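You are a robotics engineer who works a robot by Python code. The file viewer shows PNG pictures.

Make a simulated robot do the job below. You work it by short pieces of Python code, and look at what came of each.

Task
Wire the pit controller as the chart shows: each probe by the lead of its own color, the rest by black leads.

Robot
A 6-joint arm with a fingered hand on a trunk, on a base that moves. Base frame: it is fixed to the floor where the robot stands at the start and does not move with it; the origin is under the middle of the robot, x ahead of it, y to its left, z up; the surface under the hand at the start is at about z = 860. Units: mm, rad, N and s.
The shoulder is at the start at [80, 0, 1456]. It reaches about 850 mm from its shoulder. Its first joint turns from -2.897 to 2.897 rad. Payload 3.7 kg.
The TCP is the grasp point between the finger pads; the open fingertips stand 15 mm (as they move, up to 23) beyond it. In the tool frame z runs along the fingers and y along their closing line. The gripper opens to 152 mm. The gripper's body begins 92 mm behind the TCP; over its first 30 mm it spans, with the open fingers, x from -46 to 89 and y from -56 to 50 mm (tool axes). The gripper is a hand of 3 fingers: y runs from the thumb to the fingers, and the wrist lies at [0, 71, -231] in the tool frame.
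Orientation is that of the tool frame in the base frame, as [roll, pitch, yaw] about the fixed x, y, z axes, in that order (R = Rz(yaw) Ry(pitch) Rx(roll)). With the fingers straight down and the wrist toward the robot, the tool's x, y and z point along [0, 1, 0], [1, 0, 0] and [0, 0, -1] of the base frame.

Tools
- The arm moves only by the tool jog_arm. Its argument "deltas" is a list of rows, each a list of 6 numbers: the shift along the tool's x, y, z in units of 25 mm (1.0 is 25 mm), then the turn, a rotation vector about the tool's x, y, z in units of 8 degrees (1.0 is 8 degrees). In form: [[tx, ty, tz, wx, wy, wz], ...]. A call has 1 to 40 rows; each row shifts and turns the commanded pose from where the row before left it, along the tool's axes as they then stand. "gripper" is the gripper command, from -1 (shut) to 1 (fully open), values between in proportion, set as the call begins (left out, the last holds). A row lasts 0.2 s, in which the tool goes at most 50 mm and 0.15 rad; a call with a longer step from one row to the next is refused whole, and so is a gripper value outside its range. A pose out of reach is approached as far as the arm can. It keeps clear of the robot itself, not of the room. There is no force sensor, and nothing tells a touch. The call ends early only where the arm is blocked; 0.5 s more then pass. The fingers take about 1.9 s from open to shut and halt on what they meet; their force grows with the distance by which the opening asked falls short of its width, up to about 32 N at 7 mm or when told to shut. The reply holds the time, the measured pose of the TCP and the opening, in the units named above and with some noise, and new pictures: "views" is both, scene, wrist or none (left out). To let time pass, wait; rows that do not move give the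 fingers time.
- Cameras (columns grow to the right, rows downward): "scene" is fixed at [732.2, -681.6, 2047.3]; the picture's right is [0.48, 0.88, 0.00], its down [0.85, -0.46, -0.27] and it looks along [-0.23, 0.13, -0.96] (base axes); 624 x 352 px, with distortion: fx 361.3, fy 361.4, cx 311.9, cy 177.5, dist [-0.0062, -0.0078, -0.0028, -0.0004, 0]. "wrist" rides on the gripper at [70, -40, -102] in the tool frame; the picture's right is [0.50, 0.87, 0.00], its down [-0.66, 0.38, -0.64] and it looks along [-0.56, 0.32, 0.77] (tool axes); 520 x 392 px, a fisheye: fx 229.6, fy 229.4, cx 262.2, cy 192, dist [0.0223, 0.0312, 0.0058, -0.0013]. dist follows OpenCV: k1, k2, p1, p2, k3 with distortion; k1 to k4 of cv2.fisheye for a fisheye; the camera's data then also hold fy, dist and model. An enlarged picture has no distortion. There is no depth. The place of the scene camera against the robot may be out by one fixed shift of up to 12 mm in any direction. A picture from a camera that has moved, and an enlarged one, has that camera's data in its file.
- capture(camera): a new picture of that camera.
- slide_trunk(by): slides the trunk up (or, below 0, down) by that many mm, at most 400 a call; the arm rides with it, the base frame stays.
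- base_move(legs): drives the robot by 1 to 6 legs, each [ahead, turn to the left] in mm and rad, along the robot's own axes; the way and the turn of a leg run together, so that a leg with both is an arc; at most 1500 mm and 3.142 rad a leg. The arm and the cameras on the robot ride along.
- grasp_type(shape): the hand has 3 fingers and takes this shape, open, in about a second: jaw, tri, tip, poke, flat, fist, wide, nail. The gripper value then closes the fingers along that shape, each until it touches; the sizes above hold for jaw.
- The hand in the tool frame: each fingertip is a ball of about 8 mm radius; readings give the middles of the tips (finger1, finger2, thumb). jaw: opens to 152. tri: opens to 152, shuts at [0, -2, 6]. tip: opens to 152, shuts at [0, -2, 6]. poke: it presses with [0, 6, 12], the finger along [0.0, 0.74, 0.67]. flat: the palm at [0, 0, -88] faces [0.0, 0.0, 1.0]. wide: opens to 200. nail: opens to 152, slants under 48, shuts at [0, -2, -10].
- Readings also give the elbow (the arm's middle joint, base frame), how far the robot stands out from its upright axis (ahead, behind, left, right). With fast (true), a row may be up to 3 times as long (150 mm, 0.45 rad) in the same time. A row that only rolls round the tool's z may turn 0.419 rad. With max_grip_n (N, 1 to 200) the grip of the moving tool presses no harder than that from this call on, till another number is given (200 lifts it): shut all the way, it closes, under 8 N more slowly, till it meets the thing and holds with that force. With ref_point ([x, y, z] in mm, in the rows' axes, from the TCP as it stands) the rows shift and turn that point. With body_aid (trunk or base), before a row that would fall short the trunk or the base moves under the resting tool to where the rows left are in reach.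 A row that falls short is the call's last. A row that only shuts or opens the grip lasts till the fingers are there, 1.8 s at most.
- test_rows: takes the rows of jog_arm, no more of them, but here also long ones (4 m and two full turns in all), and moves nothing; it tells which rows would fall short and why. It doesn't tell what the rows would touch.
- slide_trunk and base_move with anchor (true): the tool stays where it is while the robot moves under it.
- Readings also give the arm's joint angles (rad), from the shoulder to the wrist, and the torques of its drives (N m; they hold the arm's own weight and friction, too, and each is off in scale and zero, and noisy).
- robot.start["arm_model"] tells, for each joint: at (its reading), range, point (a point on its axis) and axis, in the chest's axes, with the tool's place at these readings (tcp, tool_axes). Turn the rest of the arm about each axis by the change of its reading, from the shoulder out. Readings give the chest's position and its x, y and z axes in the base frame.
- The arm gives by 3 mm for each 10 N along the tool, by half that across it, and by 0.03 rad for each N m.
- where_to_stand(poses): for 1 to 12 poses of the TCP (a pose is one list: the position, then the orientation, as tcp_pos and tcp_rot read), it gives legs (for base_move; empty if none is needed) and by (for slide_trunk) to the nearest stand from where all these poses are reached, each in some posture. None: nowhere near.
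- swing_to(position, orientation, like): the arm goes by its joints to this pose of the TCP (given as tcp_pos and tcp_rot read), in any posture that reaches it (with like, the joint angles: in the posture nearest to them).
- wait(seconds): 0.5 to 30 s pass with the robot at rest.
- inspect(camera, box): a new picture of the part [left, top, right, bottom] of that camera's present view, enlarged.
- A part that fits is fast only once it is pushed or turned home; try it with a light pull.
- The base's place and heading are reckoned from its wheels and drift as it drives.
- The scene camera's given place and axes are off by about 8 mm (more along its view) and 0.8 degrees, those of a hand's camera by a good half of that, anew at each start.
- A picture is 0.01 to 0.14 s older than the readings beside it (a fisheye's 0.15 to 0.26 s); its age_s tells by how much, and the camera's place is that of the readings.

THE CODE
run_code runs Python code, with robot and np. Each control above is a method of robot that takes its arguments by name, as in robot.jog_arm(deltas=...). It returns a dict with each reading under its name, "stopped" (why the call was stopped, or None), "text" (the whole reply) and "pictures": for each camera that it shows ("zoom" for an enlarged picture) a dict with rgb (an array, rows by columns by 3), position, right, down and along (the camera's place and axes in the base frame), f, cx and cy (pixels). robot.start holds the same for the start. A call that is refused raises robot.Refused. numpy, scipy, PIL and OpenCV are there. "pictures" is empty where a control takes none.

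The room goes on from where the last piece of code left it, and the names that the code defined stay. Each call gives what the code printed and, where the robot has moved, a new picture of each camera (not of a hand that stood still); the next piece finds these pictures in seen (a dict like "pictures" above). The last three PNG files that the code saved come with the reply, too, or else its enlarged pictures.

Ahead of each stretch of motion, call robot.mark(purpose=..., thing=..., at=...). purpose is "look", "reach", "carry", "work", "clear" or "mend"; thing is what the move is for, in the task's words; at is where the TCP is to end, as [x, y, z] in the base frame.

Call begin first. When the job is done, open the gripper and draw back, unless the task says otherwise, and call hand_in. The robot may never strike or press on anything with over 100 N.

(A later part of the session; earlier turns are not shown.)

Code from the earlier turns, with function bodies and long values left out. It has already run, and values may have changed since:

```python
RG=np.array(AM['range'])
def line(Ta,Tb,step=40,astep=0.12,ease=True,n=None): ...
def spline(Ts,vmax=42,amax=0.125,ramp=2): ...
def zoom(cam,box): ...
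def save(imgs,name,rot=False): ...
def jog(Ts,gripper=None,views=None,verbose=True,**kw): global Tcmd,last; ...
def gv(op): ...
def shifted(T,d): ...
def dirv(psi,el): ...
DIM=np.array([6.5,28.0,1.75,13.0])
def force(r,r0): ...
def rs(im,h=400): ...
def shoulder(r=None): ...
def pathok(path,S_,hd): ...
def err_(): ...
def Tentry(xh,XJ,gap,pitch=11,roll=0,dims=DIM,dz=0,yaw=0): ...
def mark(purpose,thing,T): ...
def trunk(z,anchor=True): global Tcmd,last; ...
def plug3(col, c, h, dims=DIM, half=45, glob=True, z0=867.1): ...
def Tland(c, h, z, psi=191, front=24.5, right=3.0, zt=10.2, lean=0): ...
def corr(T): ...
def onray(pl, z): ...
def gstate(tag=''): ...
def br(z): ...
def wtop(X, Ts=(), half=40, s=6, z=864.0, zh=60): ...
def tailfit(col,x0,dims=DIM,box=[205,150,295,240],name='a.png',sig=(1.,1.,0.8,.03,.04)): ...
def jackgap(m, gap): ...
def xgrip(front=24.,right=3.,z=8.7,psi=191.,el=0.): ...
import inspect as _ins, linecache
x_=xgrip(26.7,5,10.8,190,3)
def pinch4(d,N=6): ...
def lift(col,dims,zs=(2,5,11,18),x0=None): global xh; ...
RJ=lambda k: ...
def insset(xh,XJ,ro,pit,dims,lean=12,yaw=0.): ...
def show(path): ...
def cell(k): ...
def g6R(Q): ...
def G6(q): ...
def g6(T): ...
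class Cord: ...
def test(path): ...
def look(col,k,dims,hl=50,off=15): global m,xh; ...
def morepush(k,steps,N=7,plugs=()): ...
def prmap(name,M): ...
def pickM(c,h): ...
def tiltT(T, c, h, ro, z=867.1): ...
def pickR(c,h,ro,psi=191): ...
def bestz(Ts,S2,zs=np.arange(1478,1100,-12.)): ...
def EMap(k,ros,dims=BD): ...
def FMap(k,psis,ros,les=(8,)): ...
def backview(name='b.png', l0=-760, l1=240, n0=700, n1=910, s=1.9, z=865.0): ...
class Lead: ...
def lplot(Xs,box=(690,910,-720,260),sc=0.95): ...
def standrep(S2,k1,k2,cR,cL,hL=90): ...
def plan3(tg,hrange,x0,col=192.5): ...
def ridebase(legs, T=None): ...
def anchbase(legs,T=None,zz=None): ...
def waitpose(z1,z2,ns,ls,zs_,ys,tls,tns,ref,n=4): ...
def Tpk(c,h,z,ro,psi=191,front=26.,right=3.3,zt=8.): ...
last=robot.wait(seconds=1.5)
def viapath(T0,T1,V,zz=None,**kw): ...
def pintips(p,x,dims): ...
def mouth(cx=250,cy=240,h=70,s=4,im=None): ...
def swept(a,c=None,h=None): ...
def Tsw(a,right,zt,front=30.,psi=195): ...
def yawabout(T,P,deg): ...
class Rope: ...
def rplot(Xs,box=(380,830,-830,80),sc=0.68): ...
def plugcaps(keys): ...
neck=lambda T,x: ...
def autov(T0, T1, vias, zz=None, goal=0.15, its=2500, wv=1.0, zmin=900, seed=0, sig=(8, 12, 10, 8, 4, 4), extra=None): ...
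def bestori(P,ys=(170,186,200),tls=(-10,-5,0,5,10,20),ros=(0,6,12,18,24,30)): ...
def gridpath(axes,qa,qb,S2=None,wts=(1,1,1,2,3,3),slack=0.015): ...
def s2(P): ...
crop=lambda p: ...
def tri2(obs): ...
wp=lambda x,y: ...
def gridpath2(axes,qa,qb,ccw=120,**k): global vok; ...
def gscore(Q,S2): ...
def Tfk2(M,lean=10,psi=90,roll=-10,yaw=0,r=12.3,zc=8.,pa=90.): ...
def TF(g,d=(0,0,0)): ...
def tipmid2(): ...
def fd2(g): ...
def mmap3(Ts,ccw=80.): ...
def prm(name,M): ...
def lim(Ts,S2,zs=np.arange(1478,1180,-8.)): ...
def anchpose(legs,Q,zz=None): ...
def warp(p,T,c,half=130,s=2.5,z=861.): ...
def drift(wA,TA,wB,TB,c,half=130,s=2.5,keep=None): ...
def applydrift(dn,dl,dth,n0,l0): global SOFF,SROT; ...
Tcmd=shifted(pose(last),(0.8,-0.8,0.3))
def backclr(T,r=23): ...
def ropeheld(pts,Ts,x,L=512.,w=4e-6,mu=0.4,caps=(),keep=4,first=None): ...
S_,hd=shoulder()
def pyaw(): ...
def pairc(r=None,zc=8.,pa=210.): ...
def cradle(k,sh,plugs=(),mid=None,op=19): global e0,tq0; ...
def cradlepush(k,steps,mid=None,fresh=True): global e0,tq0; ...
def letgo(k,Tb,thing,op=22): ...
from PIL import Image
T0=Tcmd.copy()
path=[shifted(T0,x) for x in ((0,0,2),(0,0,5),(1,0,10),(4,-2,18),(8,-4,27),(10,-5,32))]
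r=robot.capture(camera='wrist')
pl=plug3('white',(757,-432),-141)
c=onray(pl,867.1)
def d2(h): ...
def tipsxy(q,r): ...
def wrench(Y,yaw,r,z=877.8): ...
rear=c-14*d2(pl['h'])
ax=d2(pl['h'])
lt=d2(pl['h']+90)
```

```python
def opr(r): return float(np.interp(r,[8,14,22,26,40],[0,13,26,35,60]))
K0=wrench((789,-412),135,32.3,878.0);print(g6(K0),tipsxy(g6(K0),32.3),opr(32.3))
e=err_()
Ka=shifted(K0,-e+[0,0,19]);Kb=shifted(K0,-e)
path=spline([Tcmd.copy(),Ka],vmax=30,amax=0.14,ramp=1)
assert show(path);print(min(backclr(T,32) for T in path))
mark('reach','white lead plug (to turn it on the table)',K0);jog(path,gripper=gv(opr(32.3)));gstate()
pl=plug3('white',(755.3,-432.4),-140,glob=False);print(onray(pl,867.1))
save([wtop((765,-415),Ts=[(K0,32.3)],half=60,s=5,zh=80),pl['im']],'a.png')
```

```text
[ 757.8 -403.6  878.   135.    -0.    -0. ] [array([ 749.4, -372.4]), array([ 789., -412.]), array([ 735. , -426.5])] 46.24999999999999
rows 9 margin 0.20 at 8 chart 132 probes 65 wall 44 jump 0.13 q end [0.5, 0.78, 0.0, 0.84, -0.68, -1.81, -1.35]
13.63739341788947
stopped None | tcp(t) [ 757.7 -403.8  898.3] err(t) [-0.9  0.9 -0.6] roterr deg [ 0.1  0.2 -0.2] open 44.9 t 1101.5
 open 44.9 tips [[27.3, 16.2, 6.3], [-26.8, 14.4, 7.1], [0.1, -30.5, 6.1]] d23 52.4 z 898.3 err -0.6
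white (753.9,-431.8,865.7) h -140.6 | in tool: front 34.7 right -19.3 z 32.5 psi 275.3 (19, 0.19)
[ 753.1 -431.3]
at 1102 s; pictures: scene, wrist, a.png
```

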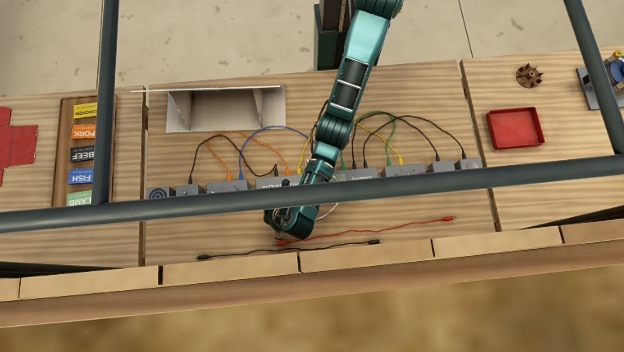

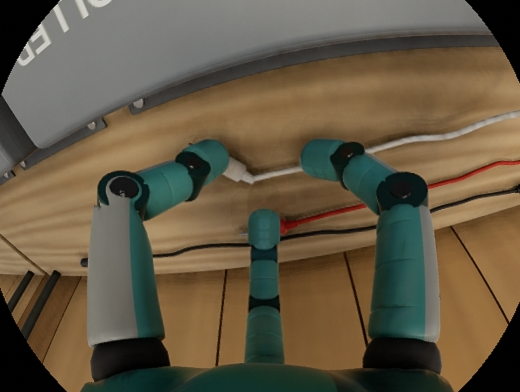

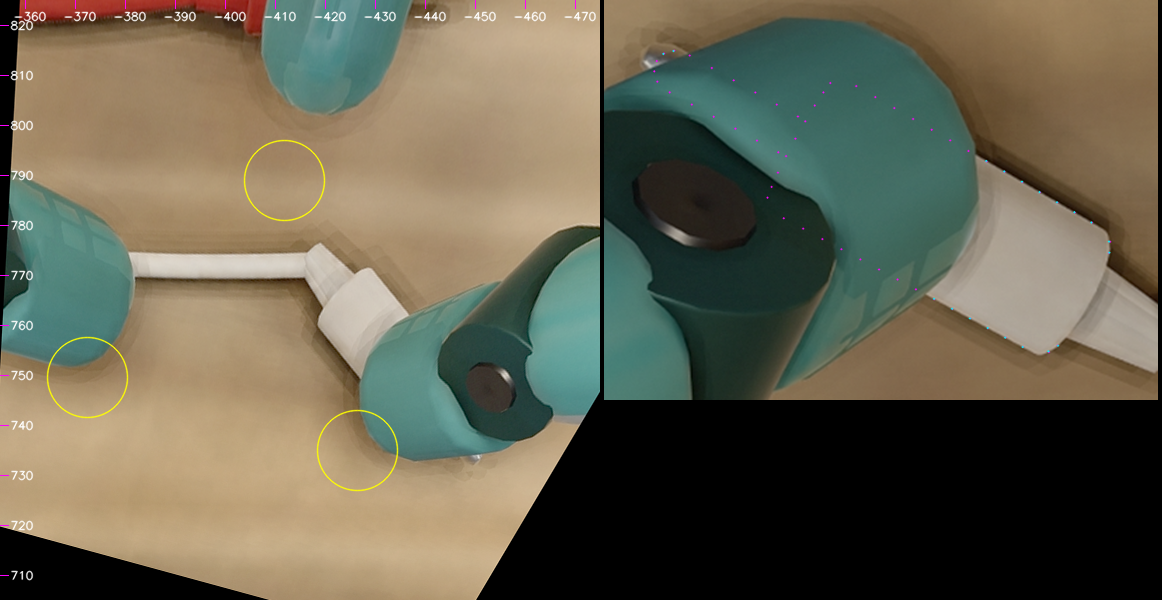

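```python
e=err_();tq0=last['joint torques']
def W_(Y,yaw,r): return shifted(wrench((Y[0]-2,Y[1]),yaw,r,878.0),-e)
K0=W_((789.5,-412),135,32.3)
path=line(Tcmd,K0,step=7);assert show(path);jog(path);print(force(last,tq0))
mark('work','white lead plug (turn it on the table)',W_((793,-411),205,21.4))
K1=W_((787,-414),150,27);K2=W_((788,-414),175,23.7);K3=W_((793,-411),205,21.4)
path=line(Tcmd,K1,step=5,astep=0.09);assert show(path);jog(path,gripper=gv(opr(27)+1.5));print(force(last,tq0))
im1=br(zoom('wrist',[170,110,360,260]))
path=line(Tcmd,K2,step=5,astep=0.09);assert show(path);jog(path,gripper=gv(opr(23.7)+1.5));print(force(last,tq0));gstate()
save([rs(im1,480),wtop((770,-420),half=60,s=4,zh=80)],'a.png')
```

```text
rows 3 margin 0.22 at 0 chart 142 probes 112 wall 45 jump 0.03 q end [0.5, 0.78, 0.0, 0.75, -0.67, -1.74, -1.3]
stopped None | tcp(t) [ 755.6 -403.5  878.2] err(t) [-1.5  1.  -0.4] roterr deg [0.1 0.3 0. ] open 44.9 t 1102.6
[ 0.7 -0.7 -1.1]
rows 3 margin 0.31 at 0 chart 135 probes 97 wall 50 jump 0.08 q end [0.51, 0.72, 0.0, 0.87, -0.7, -1.62, -1.55]
stopped None | tcp(t) [ 756.5 -413.5  878.3] err(t) [-2.4  1.4 -0.3] roterr deg [ 0.2  0.3 -0.1] open 38.6 t 1103.6
[ 0.9 -0.4  0.3]
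rows 5 margin 0.43 at 0 chart 128 probes 57 wall 63 jump 0.08 q end [0.53, 0.64, 0.0, 1.04, -0.64, -1.39, -1.96]
stopped None | tcp(t) [ 764.3 -424.3  878.4] err(t) [-1.1  0.6 -0.2] roterr deg [ 0.1 -0.  -0. ] open 30.9 t 1105.0
[ 1.5 -1.2 -1.6]
 open 30.9 tips [[20.1, 12.0, 6.2], [-19.8, 12.0, 5.8], [0.4, -24.4, 6.1]] d23 41.6 z 878.4 err -0.2
at 1105 s; pictures: scene, wrist, a.png
```

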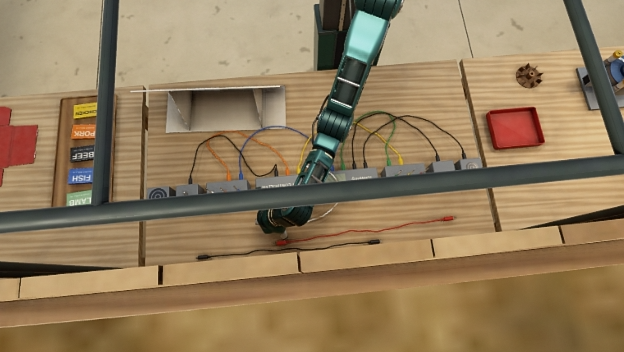

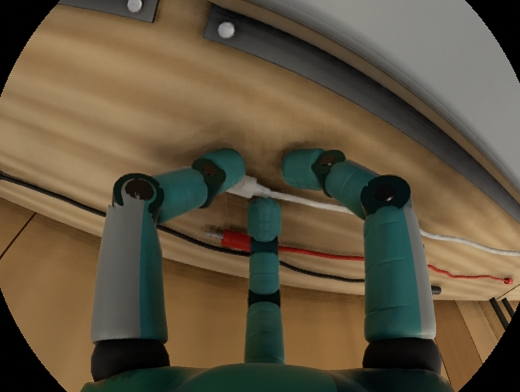

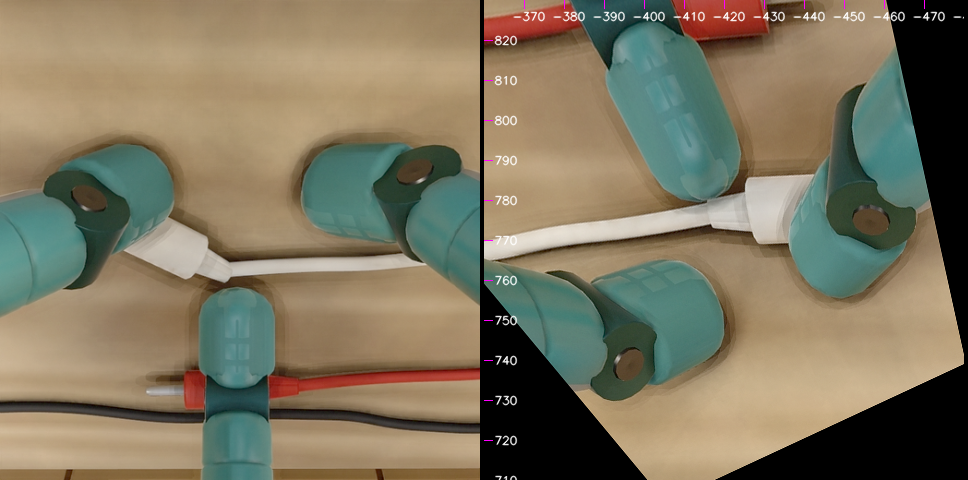

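```python
K3=W_((795,-412),207,21.4)
path=line(Tcmd,K3,step=5,astep=0.09);assert show(path);jog(path,gripper=gv(opr(21.4)+2));print(force(last,tq0));gstate()
im1=wtop((780,-420),half=60,s=4,zh=80)
# back the thumb off, rise and turn to the pick hover
Th_=shifted(Tland((783,-432),-62,867.1,190,25.4,3.3,30),-e)
Tu=shifted(W_((794,-412),200,24),(0,0,3));Tu2=shifted(W_((794,-412),188,24),(0,0,17))
path=[Tu]+spline([Tu,Tu2,G6(np.r_[g6(Tu2)[:2]*.5+g6(Th_)[:2]*.5,900,160,0,0])],vmax=15,amax=0.13,ramp=1)
assert show(path);mark('clear','white lead plug',path[-1]);jog(path,gripper=gv(30))
save([im1,wtop((780,-420),half=60,s=4,zh=80)],'a.png')
```

```text
rows 7 margin 0.47 at 6 chart 118 probes 49 wall 71 jump 0.09 q end [0.58, 0.59, 0.0, 1.12, -0.38, -1.12, -2.53]
stopped None | tcp(t) [ 780.5 -430.2  878.5] err(t) [-1.7  0.6 -0.1] roterr deg [0.2 0.1 0.1] open 27.3 t 1106.8
[ 3.2 -1.6 -2.8]
 open 27.3 tips [[18.4, 11.0, 6.5], [-18.6, 10.4, 5.6], [0.4, -22.5, 6.5]] d23 38.0 z 878.5 err -0.1
rows 8 margin 0.47 at 7 chart 120 probes 49 wall 51 jump 0.12 q end [0.51, 0.76, 0.0, 0.89, -0.69, -1.54, -1.72]
stopped None | tcp(t) [ 776.4 -423.2  900.4] err(t) [-1.3  1.2  0.4] roterr deg [ 0.2 -0.2 -0. ] open 30.5 t 1108.8
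at 1109 s; pictures: scene, wrist, a.png
```

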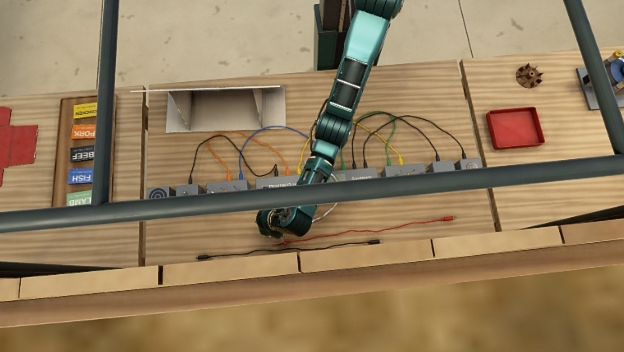

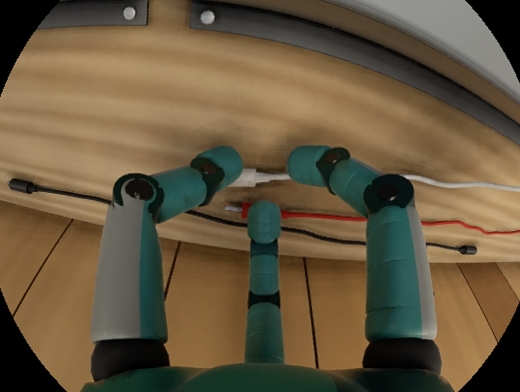

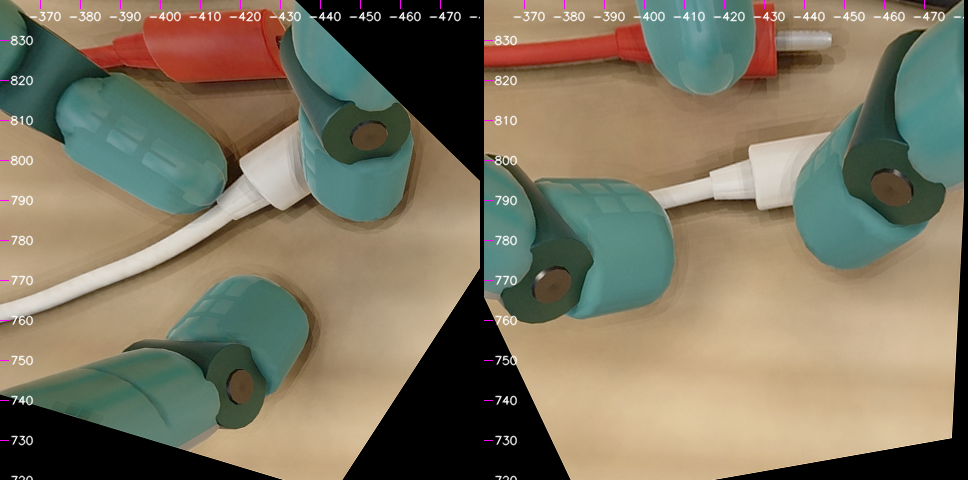

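```python
pl=plug3('white',(798,-441),-80,glob=False);c=onray(pl,867.1);print(c)
save([pl['im']],'a.png')
import linecache
ks=[k for k in linecache.cache if k.startswith('code') and 'swivel' in ''.join(linecache.cache[k][2]).lower()];print(ks)
ks=[k for k in linecache.cache if k.startswith('code') and 'gv(16.5)' in ''.join(linecache.cache[k][2])];print(ks)
```

```text
white (795.7,-440.9,866.7) h -80.2 | in tool: front 34.8 right -15.8 z 33.6 psi 240.2 (19, 0.08)
[ 795.4 -440.9]
['code267', 'code282', 'code283', 'code733']
['code617', 'code733']
at 1109 s; pictures: a.png
```

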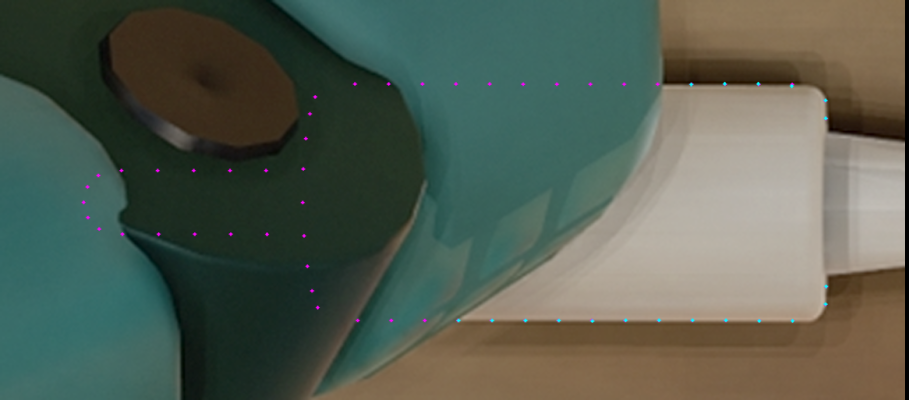

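```python
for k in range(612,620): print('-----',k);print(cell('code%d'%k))
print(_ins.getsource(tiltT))
for ro in (0,5,10,15,20,-10,-20):
    for psi in (191,196):
        T=Tpk(c,-80.2,867.1,ro,psi);print(ro,psi,g6(T),lim([T,shifted(T,(0,0,20))],S_[:2]),round(backclr(T,20)))
```

```text
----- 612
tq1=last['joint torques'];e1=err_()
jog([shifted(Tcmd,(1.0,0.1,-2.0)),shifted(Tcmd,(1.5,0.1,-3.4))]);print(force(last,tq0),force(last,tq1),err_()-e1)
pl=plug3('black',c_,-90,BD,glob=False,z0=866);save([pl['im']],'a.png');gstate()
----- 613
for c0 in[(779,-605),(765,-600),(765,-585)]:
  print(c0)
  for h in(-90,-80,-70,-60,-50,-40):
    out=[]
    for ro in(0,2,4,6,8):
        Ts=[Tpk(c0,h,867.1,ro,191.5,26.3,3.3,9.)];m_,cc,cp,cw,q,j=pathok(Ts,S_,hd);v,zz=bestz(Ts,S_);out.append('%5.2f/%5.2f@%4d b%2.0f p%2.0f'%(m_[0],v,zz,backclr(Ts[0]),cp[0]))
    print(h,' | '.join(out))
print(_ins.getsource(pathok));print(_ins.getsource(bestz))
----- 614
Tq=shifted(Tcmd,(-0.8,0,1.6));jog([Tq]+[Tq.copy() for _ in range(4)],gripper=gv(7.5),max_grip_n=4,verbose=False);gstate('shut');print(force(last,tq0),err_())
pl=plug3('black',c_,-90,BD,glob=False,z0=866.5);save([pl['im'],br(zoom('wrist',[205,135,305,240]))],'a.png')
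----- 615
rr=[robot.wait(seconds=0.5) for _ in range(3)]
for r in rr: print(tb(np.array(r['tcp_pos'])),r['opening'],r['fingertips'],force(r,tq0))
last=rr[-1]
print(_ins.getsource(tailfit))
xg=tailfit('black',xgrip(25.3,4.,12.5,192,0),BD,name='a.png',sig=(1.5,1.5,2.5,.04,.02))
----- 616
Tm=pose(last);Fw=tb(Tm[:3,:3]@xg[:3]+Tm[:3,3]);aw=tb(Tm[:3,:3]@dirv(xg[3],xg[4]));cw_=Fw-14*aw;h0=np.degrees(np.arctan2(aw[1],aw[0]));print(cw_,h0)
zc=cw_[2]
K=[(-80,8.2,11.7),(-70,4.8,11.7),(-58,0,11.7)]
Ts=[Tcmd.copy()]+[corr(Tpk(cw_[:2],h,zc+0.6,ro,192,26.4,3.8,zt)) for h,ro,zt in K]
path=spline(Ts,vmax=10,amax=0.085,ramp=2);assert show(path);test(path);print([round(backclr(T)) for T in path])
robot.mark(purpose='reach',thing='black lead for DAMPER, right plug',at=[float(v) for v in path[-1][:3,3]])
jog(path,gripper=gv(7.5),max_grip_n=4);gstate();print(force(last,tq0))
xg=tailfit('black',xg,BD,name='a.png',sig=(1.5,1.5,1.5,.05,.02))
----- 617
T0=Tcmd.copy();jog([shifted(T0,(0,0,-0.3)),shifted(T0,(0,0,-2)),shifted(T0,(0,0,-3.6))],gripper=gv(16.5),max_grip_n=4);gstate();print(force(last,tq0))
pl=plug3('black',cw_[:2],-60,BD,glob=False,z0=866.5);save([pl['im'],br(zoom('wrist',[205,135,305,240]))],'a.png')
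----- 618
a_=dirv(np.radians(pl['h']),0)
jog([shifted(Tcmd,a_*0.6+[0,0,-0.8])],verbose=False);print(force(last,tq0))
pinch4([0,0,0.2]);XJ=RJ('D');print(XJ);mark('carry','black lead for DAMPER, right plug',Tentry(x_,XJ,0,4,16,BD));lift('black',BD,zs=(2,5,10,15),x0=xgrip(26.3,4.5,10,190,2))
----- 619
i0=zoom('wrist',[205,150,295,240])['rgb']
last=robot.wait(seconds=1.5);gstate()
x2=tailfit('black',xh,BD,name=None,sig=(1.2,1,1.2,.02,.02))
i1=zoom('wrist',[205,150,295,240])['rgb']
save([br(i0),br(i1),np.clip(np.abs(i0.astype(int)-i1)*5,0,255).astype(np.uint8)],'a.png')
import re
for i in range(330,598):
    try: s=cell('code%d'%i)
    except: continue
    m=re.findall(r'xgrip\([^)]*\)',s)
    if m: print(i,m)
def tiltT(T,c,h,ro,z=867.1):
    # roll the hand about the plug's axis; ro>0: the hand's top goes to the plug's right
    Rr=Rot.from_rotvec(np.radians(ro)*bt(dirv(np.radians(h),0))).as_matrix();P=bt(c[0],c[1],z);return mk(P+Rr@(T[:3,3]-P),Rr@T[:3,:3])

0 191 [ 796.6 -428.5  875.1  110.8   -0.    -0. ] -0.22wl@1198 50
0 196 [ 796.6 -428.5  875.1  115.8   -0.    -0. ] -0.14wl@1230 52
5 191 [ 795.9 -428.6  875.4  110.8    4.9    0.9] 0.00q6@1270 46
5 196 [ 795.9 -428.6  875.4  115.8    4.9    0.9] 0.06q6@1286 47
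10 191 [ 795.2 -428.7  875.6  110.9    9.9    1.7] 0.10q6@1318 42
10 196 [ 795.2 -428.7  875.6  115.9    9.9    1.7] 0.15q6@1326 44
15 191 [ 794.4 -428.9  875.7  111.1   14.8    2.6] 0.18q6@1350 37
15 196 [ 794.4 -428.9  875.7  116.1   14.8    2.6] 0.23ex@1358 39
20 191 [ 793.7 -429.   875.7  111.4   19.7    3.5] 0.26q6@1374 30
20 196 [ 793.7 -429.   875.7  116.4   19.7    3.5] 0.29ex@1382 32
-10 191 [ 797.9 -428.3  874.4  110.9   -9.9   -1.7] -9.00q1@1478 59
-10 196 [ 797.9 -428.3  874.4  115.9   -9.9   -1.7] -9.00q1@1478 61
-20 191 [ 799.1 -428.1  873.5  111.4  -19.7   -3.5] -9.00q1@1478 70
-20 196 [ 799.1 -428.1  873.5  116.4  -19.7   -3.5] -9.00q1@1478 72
at 1109 s; pictures: none, as the robot has not moved
```

```python
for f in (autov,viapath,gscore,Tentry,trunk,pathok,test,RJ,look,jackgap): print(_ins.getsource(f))
print(RJ('white'),x_)
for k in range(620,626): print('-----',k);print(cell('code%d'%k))
```

```text
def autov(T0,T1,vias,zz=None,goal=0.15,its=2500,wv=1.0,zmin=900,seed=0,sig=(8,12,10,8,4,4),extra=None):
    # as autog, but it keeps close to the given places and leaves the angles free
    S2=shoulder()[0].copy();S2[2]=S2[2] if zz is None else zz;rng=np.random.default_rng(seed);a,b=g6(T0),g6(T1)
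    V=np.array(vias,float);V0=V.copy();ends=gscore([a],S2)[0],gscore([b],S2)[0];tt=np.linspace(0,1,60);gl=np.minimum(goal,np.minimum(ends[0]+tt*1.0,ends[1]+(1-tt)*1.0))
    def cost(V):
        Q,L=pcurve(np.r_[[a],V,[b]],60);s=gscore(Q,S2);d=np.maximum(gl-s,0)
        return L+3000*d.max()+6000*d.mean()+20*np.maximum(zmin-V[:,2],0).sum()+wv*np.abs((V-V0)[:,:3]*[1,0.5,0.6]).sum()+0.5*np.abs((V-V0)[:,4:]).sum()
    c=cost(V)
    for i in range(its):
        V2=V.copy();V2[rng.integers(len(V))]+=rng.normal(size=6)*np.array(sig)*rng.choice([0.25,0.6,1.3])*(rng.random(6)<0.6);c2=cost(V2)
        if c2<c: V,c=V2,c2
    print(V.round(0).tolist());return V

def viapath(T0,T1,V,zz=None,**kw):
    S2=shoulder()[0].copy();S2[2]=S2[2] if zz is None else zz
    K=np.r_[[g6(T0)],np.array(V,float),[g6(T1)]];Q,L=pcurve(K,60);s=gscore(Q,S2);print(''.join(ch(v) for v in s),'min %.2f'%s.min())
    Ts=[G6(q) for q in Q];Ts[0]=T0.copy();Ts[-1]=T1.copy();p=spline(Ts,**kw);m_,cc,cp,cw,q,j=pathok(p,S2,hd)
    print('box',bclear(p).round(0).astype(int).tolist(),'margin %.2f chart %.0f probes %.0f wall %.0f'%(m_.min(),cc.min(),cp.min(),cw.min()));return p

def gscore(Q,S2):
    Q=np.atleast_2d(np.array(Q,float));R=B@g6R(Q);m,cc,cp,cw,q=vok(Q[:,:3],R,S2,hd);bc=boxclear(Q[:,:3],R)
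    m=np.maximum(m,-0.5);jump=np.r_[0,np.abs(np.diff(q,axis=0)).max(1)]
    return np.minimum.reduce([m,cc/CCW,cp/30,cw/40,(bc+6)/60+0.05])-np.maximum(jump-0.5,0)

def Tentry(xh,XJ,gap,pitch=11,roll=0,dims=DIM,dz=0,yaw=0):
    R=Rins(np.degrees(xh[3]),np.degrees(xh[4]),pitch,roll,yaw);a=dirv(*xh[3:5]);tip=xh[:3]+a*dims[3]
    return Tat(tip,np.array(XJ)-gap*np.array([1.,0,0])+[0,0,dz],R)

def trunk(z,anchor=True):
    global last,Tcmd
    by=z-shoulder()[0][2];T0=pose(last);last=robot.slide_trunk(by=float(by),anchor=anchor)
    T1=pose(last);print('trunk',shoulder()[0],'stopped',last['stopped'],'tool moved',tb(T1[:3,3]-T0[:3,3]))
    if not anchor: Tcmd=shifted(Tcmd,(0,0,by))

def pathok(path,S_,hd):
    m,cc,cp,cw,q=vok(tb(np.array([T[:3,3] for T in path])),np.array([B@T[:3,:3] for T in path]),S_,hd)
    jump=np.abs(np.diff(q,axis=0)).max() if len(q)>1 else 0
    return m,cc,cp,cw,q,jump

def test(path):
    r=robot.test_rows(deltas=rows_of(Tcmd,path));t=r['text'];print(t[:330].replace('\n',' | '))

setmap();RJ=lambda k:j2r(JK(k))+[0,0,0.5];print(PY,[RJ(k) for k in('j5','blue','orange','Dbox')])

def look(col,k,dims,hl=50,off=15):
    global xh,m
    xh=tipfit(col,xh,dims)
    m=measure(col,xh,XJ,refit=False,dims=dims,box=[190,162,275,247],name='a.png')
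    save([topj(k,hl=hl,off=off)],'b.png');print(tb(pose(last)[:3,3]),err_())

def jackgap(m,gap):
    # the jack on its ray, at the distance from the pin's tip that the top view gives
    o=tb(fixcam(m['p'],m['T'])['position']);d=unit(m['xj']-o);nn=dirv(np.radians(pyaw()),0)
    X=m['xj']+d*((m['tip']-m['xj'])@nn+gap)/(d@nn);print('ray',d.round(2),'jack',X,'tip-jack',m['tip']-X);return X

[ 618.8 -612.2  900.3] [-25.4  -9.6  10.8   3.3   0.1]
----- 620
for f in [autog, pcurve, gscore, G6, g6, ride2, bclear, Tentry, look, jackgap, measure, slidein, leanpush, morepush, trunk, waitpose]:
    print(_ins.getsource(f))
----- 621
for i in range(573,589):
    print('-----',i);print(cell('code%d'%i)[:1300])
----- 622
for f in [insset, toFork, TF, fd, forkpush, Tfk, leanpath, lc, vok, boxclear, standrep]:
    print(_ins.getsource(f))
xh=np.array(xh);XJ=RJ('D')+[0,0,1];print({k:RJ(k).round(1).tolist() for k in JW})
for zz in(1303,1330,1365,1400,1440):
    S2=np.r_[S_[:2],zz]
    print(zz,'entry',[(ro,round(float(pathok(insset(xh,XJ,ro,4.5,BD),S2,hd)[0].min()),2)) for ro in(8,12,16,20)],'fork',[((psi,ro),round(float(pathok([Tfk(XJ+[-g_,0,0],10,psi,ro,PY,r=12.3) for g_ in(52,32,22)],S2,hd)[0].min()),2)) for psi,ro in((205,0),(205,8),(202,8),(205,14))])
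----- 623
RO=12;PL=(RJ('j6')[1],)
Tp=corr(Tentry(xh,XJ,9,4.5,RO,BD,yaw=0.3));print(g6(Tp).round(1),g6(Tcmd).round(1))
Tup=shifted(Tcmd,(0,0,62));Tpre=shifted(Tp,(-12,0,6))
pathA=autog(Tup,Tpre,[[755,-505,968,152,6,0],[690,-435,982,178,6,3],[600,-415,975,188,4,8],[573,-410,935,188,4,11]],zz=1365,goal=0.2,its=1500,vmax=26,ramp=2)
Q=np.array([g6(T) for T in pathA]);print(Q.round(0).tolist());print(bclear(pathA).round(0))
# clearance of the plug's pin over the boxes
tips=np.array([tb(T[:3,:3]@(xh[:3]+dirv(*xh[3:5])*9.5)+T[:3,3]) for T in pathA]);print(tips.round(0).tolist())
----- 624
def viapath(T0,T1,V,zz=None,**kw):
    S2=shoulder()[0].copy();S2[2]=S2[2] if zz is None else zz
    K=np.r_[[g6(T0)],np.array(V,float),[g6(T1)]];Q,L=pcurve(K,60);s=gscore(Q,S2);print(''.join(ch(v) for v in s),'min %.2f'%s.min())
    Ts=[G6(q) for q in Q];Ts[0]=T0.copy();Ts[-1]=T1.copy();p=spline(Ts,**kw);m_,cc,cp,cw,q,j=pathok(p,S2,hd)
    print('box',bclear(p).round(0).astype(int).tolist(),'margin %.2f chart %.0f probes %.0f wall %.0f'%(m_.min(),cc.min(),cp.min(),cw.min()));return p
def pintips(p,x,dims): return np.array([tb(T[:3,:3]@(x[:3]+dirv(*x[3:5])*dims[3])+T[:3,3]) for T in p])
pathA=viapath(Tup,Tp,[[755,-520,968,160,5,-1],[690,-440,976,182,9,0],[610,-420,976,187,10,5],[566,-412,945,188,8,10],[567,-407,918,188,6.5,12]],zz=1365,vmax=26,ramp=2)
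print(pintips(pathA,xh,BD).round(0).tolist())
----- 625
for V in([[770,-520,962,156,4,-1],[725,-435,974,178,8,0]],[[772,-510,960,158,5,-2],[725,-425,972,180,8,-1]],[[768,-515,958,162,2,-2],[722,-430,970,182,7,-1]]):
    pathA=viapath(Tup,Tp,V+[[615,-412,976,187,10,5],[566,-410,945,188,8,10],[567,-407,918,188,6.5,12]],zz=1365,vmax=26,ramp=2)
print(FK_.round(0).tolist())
at 1109 s; pictures: none, as the robot has not moved
```

```python
xw=xgrip(25.3,4.8,10.8,189.5,2.5);XJ=RJ('white')+[0,0,1]
Tup=shifted(Tland((778,-435),-58,867.1,190,25.4,3.5,7),(0,0,16))
for zz in (1300,1315,1330):
    S2=np.r_[S_[:2],zz]
    print(zz,'pick',[round(float(pathok([Tpk(c,-80.2,867.1,10,191,25.4,3.3,z_)],S2,hd)[0].min()),2) for z_ in(9,26)],'up',gscore([g6(Tup)],S2),'entry',[(ro,round(float(pathok(insset(xw,XJ,ro,4.5,DIM),S2,hd)[0].min()),2),round(float(pathok(insset(xw,XJ,ro,4.5,DIM),S2,hd)[1].min()))) for ro in(-10,-6,-3,0,4)])
Tp=Tentry(xw,XJ,10,4.5,-5,DIM);print(g6(Tp))
V=autov(Tup,Tp,[[765,-425,955,150,4,0],[710,-420,978,178,8,0],[620,-440,980,187,6,0],[555,-500,965,188,4,-3],[552,-590,935,188,4,-5]],zz=1312,goal=0.15)
pA=viapath(Tup,Tp,V,zz=1312,vmax=26,ramp=2)
```

```text
1300 pick [0.11, 0.03] up [0.1] entry [(-10, 0.17, 25), (-6, 0.16, 23), (-3, 0.16, 18), (0, 0.15, 14), (4, 0.15, 6)]
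1315 pick [0.14, 0.09] up [0.1] entry [(-10, 0.17, 21), (-6, 0.17, 19), (-3, 0.16, 14), (0, 0.16, 10), (4, 0.16, 1)]
1330 pick [-0.02, 0.15] up [0.2] entry [(-10, 0.17, 17), (-6, 0.17, 14), (-3, 0.17, 9), (0, 0.16, 5), (4, 0.16, -2)]
[ 569.4 -606.8  907.5  189.5    7.    -5. ]
[[764.0, -433.0, 945.0, 171.0, 4.0, 1.0], [710.0, -420.0, 978.0, 178.0, 8.0, 0.0], [620.0, -443.0, 980.0, 185.0, 6.0, -1.0], [555.0, -500.0, 965.0, 188.0, 4.0, -3.0], [552.0, -586.0, 935.0, 188.0, 4.0, -5.0]]
111112222222222222222111111111111111111122111111111111111111 min 0.14
box [39, 42, 47, 49, 46, 41, 36, 37, 28, 26, 27, 27, 30, 29, 27, 27, 25, 23, 21, 20, 16, 7, 2] margin 0.14 chart 27 probes 52 wall 28
at 1109 s; pictures: none, as the robot has not moved
```

```python
print([ (zz,round(float(gscore([g6(Tcmd)],np.r_[S_[:2],zz])[0]),2)) for zz in (1370,1340,1314)])
Th_=Tpk(c,-80.2,867.1,10,190,25.4,3.3,22);mark('reach','white lead, free plug',Tpk(c,-80.2,867.1,10,190,25.4,3.3,9))
trunk(1314,True);S_,hd=shoulder()
path=spline([Tcmd.copy(),corr(Th_)],vmax=20,amax=0.13,ramp=1);assert show(path);test(path)
jog(path,gripper=gv(24));gstate()
pl=plug3('white',c,-80.2,glob=False);print(onray(pl,867.1));save([pl['im'],wtop((795,-425),half=50,s=4,zh=70)],'a.png')
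```

```text
[(1370, 0.47), (1340, 0.38), (1314, 0.31)]
trunk [ 338.  -115.5 1313.7] stopped None tool moved [ 0.   0.4 -0.1]
rows 8 margin 0.11 at 7 chart 138 probes 82 wall 32 jump 0.13 q end [0.58, 0.99, 0.0, 0.61, -0.45, -1.89, -0.96]
every row is in reach | fingertips at the last pose, as now bent (base frame): [[573.0, -689.0, 885.0], [570.0, -729.0, 886.0], [537.0, -707.0, 879.0]]
stopped None | tcp(t) [ 792.7 -430.5  889. ] err(t) [-1.4  0.9 -0. ] roterr deg [0.2 0.2 0. ] open 25.1 t 1112.3
 open 25.1 tips [[17.7, 9.9, 5.9], [-18.1, 10.1, 6.1], [-0.1, -19.8, 6.0]] d23 34.9 z 889.0 err -0.0
white (793.5,-441.3,867.0) h -79.0 | in tool: front 24.6 right 5.0 z 21.5 psi 188.5 (38, 0.32)
[ 793.5 -441.3]
at 1112 s; pictures: scene, wrist, a.png
```

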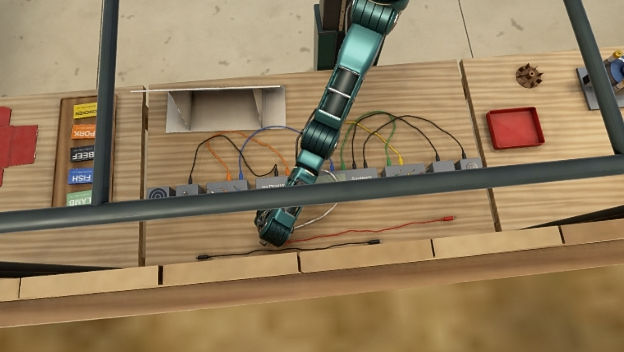

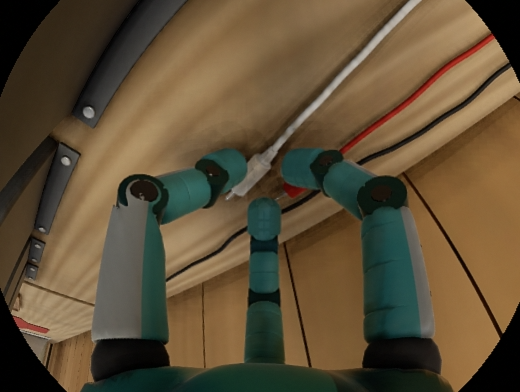

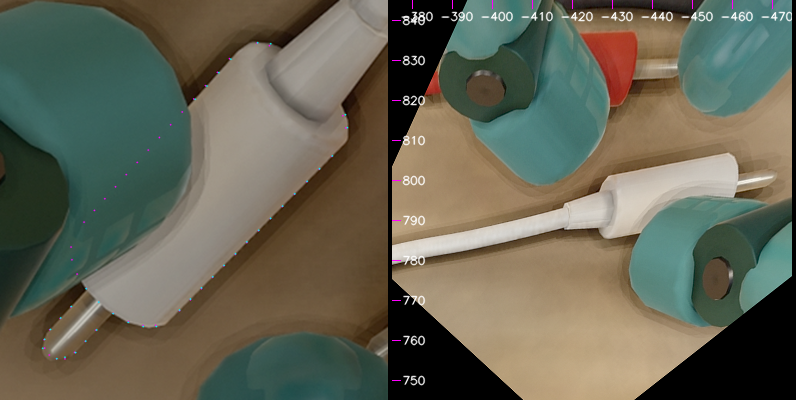

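```python
c=onray(pl,867.1);tq0=last['joint torques'];e0=err_()
Tl=corr(Tpk(c,pl['h'],867.1,9,190,25.4,3.4,8.6));path=line(Tcmd,shifted(Tl,(0,0,5)),step=8,astep=0.1)+[shifted(Tl,(0,0,1.5)),Tl];assert show(path);test(path)
jog(path,gripper=gv(21));print(force(last,tq0),err_()-e0)
pl=plug3('white',c,pl['h'],glob=False);save([pl['im']],'a.png');gstate()
```

```text
rows 3 margin 0.11 at 2 chart 142 probes 104 wall 29 jump 0.03 q end [0.57, 1.02, 0.0, 0.49, -0.45, -1.82, -0.95]
every row is in reach | fingertips at the last pose, as now bent (base frame): [[571.0, -691.0, 871.0], [569.0, -726.0, 872.0], [541.0, -707.0, 867.0]]
stopped None | tcp(t) [ 792.6 -429.3  877.5] err(t) [-2.   1.3  1.3] roterr deg [-0.1 -0.1  0.1] open 21.2 t 1113.4
[-0.5 -0.1 -3.3] [-0.6  0.4  1.4]
white (792.3,-440.2,867.4) h -78.4 | in tool: front 24.5 right 4.1 z 9.7 psi 189.6 (32, 0.24)
 open 21.2 tips [[16.4, 9.8, 6.0], [-16.5, 8.5, 5.8], [0.6, -16.9, 5.1]] d23 30.6 z 877.5 err 1.3
at 1113 s; pictures: scene, wrist, a.png
```

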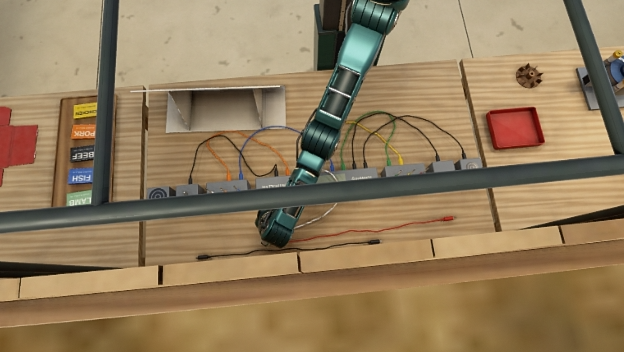

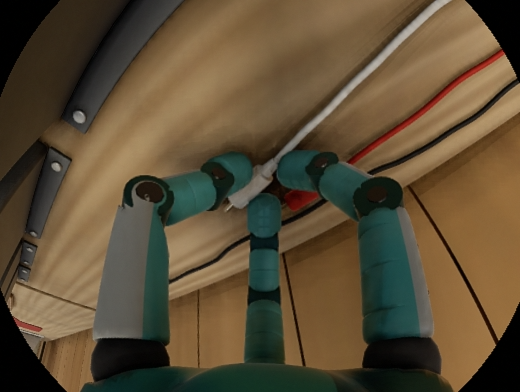

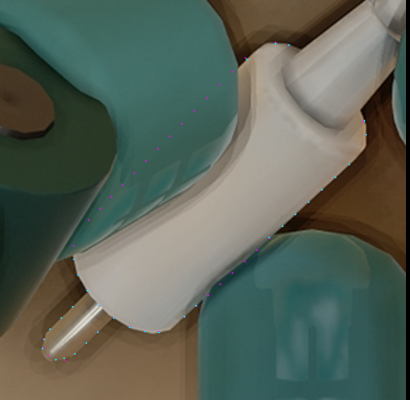

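```python
Tq=shifted(Tcmd,(-0.3,0.9,0.3));jog([Tq]+[Tq.copy() for _ in range(4)],gripper=gv(7.5),max_grip_n=4,verbose=False);gstate('shut');print(force(last,tq0),err_())
xg=tailfit('white',xgrip(25.3,4.,11.5,190,0),DIM,name='a.png',sig=(1.5,1.5,2.5,.04,.03))
```

```text
shut open 11.7 tips [[9.5, 6.3, 5.3], [-11.4, 6.1, 4.8], [0.1, -13.5, 6.3]] d23 22.8 z 877.8 err 1.3
[ 0.1  0.5 -5.8] [-0.7  1.6  1.3]
front 26.0 right 3.6 z 11.2 psi 189.8 el -1.1 (20, 0.27) tip [-37.8 -10.2  11. ]
at 1115 s; pictures: scene, wrist, a.png
```

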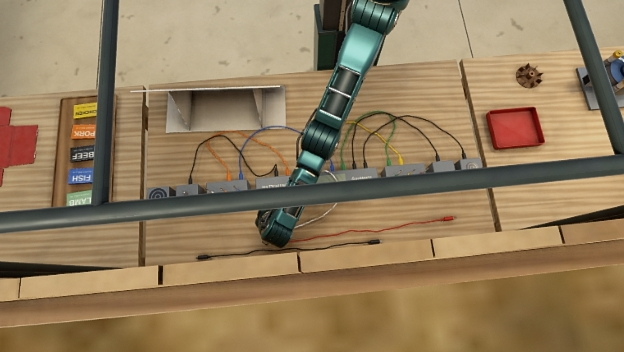

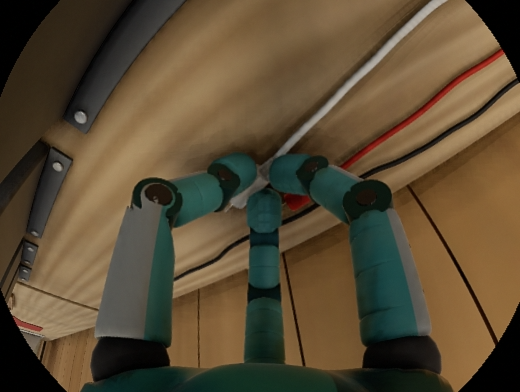

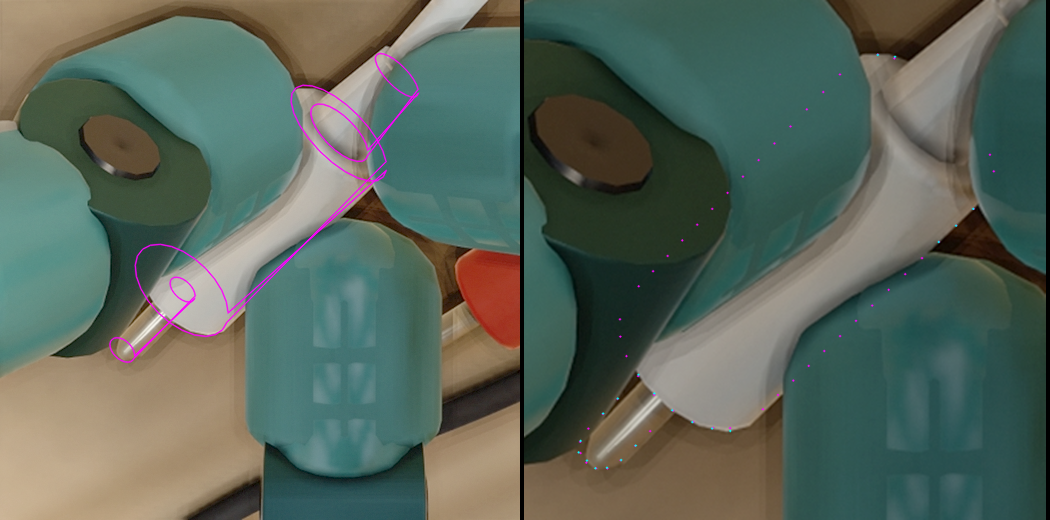

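```python
for c0,h in (((792,-440),-62),((785,-440),-64),((780,-440),-66),((775,-440),-68),((770,-438),-70),((780,-440),-62),((785,-440),-60)):
    print(c0,h,[(ro,[round(float(pathok([Tpk(c0,h,867.1,ro,190,25.4,3.4,z_)],S_,hd)[0].min()),2) for z_ in(6,11,24)]) for ro in (0,2,4)],round(backclr(Tpk(c0,h,867.1,2,190,25.4,3.4,7),17)))
```

```text
(792, -440) -62 [(0, [-9.0, -9.0, -0.0]), (2, [-0.05, 0.04, 0.16]), (4, [0.13, 0.17, 0.18])] 51
(785, -440) -64 [(0, [-9.0, -0.05, 0.11]), (2, [0.09, 0.14, 0.16]), (4, [0.21, 0.19, 0.14])] 43
(780, -440) -66 [(0, [-0.05, 0.03, 0.15]), (2, [0.14, 0.18, 0.13]), (4, [0.18, 0.16, 0.11])] 38
(775, -440) -68 [(0, [0.03, 0.09, 0.12]), (2, [0.17, 0.15, 0.1]), (4, [0.15, 0.13, 0.08])] 32
(770, -438) -70 [(0, [0.11, 0.14, 0.08]), (2, [0.13, 0.11, 0.06]), (4, [0.11, 0.09, 0.05])] 26
(780, -440) -62 [(0, [0.12, 0.16, 0.15]), (2, [0.21, 0.19, 0.14]), (4, [0.19, 0.17, 0.13])] 39
(785, -440) -60 [(0, [0.08, 0.12, 0.19]), (2, [0.19, 0.22, 0.17]), (4, [0.22, 0.2, 0.16])] 45
at 1115 s; pictures: none, as the robot has not moved
```

```python
def corrE(T,e): return shifted(T,-np.array(e))
eF=np.array([-1.2,1.0,0.0])
Ts=[Tcmd.copy()]+[corrE(Tpk(c0,h,867.6,ro,189.8,26.0,3.6,11.2),eF) for c0,h,ro in(((789.5,-440.3),-74,7),((786,-440.6),-69.5,4.6),((783,-441),-65,2.2))]
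path=spline(Ts,vmax=8,amax=0.075,ramp=1);assert show(path);test(path)
jog(path,gripper=gv(7.5),max_grip_n=4);gstate();print(force(last,tq0))
xg=tailfit('white',xg,DIM,name='b.png',sig=(1.5,1.5,1.5,.05,.02))
```

```text
rows 5 margin 0.11 at 3 chart 143 probes 104 wall 21 jump 0.06 q end [0.54, 1.01, 0.0, 0.5, -0.6, -1.79, -1.17]
every row is in reach | fingertips at the last pose, as now bent (base frame): [[552.0, -691.0, 874.0], [556.0, -712.0, 874.0], [534.0, -705.0, 872.0]]
stopped None | tcp(t) [ 781.8 -428.9  878.3] err(t) [-0.2  0.9 -0.6] roterr deg [0.1 0.1 0.1] open 11.2 t 1116.3
 open 11.2 tips [[9.5, 6.3, 5.3], [-11.4, 6.1, 4.8], [0.1, -13.5, 6.3]] d23 22.8 z 878.3 err -0.6
[-0.5 -0.9 -3.3]
front 25.4 right 4.3 z 10.9 psi 188.9 el -1.1 (22, 0.18) tip [-37.3 -10.1  10.7]
at 1116 s; pictures: scene, wrist, b.png
```

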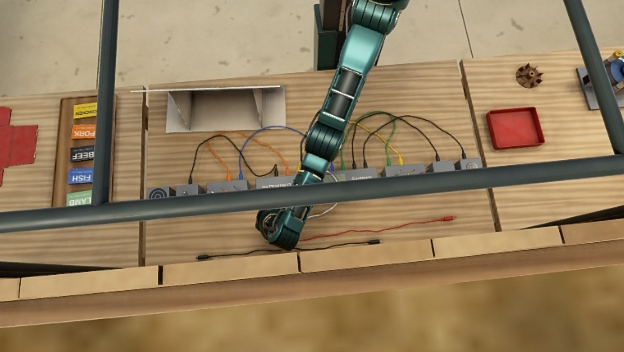

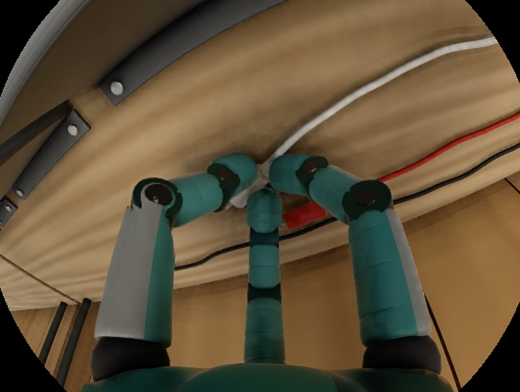

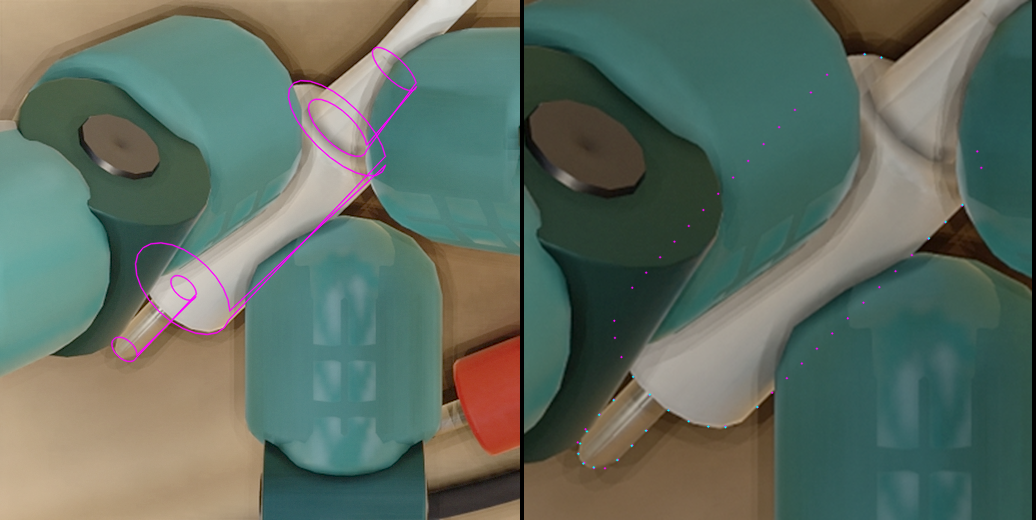

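```python
T0=Tcmd.copy();tq0=last['joint torques'];e0=err_()
path=[shifted(T0,(0,0,-0.3)),shifted(T0,(0,0,-2)),shifted(T0,(0,0,-3.9))];show(path)
jog(path,gripper=gv(16.5),max_grip_n=4);gstate();print(force(last,tq0),err_()-e0)
xg=tailfit('white',xgrip(25.3,4.,8.5,190,0),DIM,name='a.png',sig=(1.5,1.5,2.5,.05,.03))
```

```text
rows 3 margin 0.09 at 2 chart 148 probes 106 wall 21 jump 0.02 q end [0.54, 1.02, 0.0, 0.47, -0.6, -1.77, -1.15]
stopped None | tcp(t) [ 779.1 -428.4  876.5] err(t) [-2.9  1.4  1.5] roterr deg [0.  0.2 0.2] open 16.0 t 1117.8
 open 16.0 tips [[12.4, 6.8, 4.8], [-12.5, 7.0, 6.4], [-0.6, -17.4, 6.3]] d23 27.1 z 876.5 err 1.5
[ 1.1 -0.  -1.9] [-2.7  0.6  2.1]
front 26.2 right 4.6 z 9.1 psi 189.9 el -1.3 (32, 0.24) tip [-37.8 -11.3   8.8]
at 1118 s; pictures: scene, wrist, a.png
```

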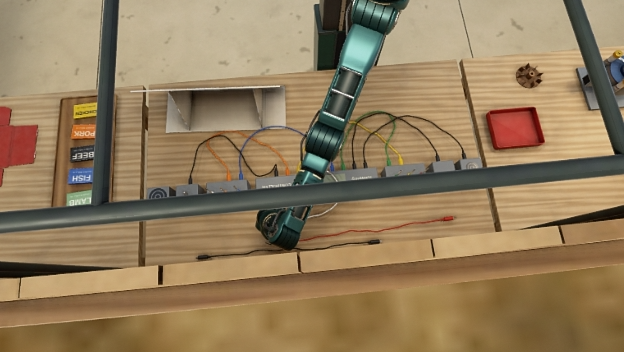

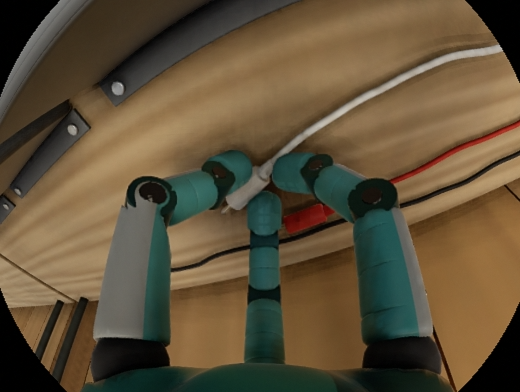

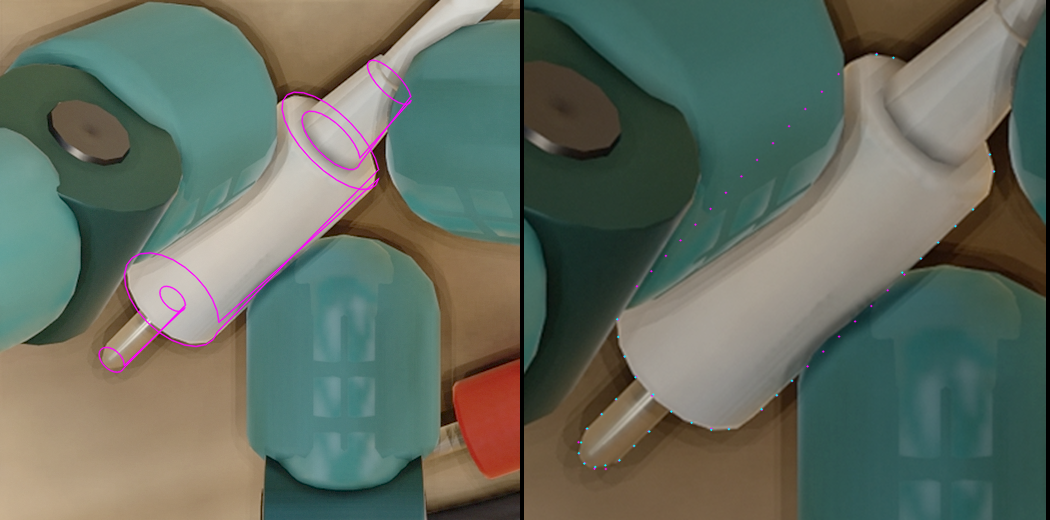

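```python
a_=dirv(np.radians(-65),0)
jog([shifted(Tcmd,a_*0.7+[0.3,0,-1.1])],verbose=False);print(force(last,tq0),err_()-e0)
pinch4([0,0,0.2]);XJ=RJ('white')+[0,0,1];mark('carry','white lead, free plug',Tentry(xw,XJ,0,4,-5,DIM));lift('white',DIM,zs=(2,5,10,15),x0=xgrip(25.5,4.5,10.5,189.5,2))
```

```text
[ 2.7  0.2 -2.9] [-3.2  1.1  3. ]
shut open 16.5 tips [[9.7, 5.2, 4.1], [-10.4, 5.7, 3.9], [-0.5, -15.9, 5.9]] d23 23.8 z 876.1 err 2.0
[ 0.7 -0.1 -1.6]
rows 4 margin 0.06 at 0 chart 147 probes 106 wall 20 jump 0.04 q end [0.54, 1.01, 0.0, 0.55, -0.61, -1.83, -1.19]
up open 14.5 tips [[8.4, 5.4, 4.5], [-8.8, 4.4, 4.3], [-0.5, -15.9, 5.9]] d23 22.0 z 889.1 err -0.0
front 25.8 right 5.4 z 10.3 psi 190.2 el 1.2 (20, 0.58) tip [-37.2 -12.2  10.6]
at 1121 s; pictures: scene, wrist, b.png, a.png
```

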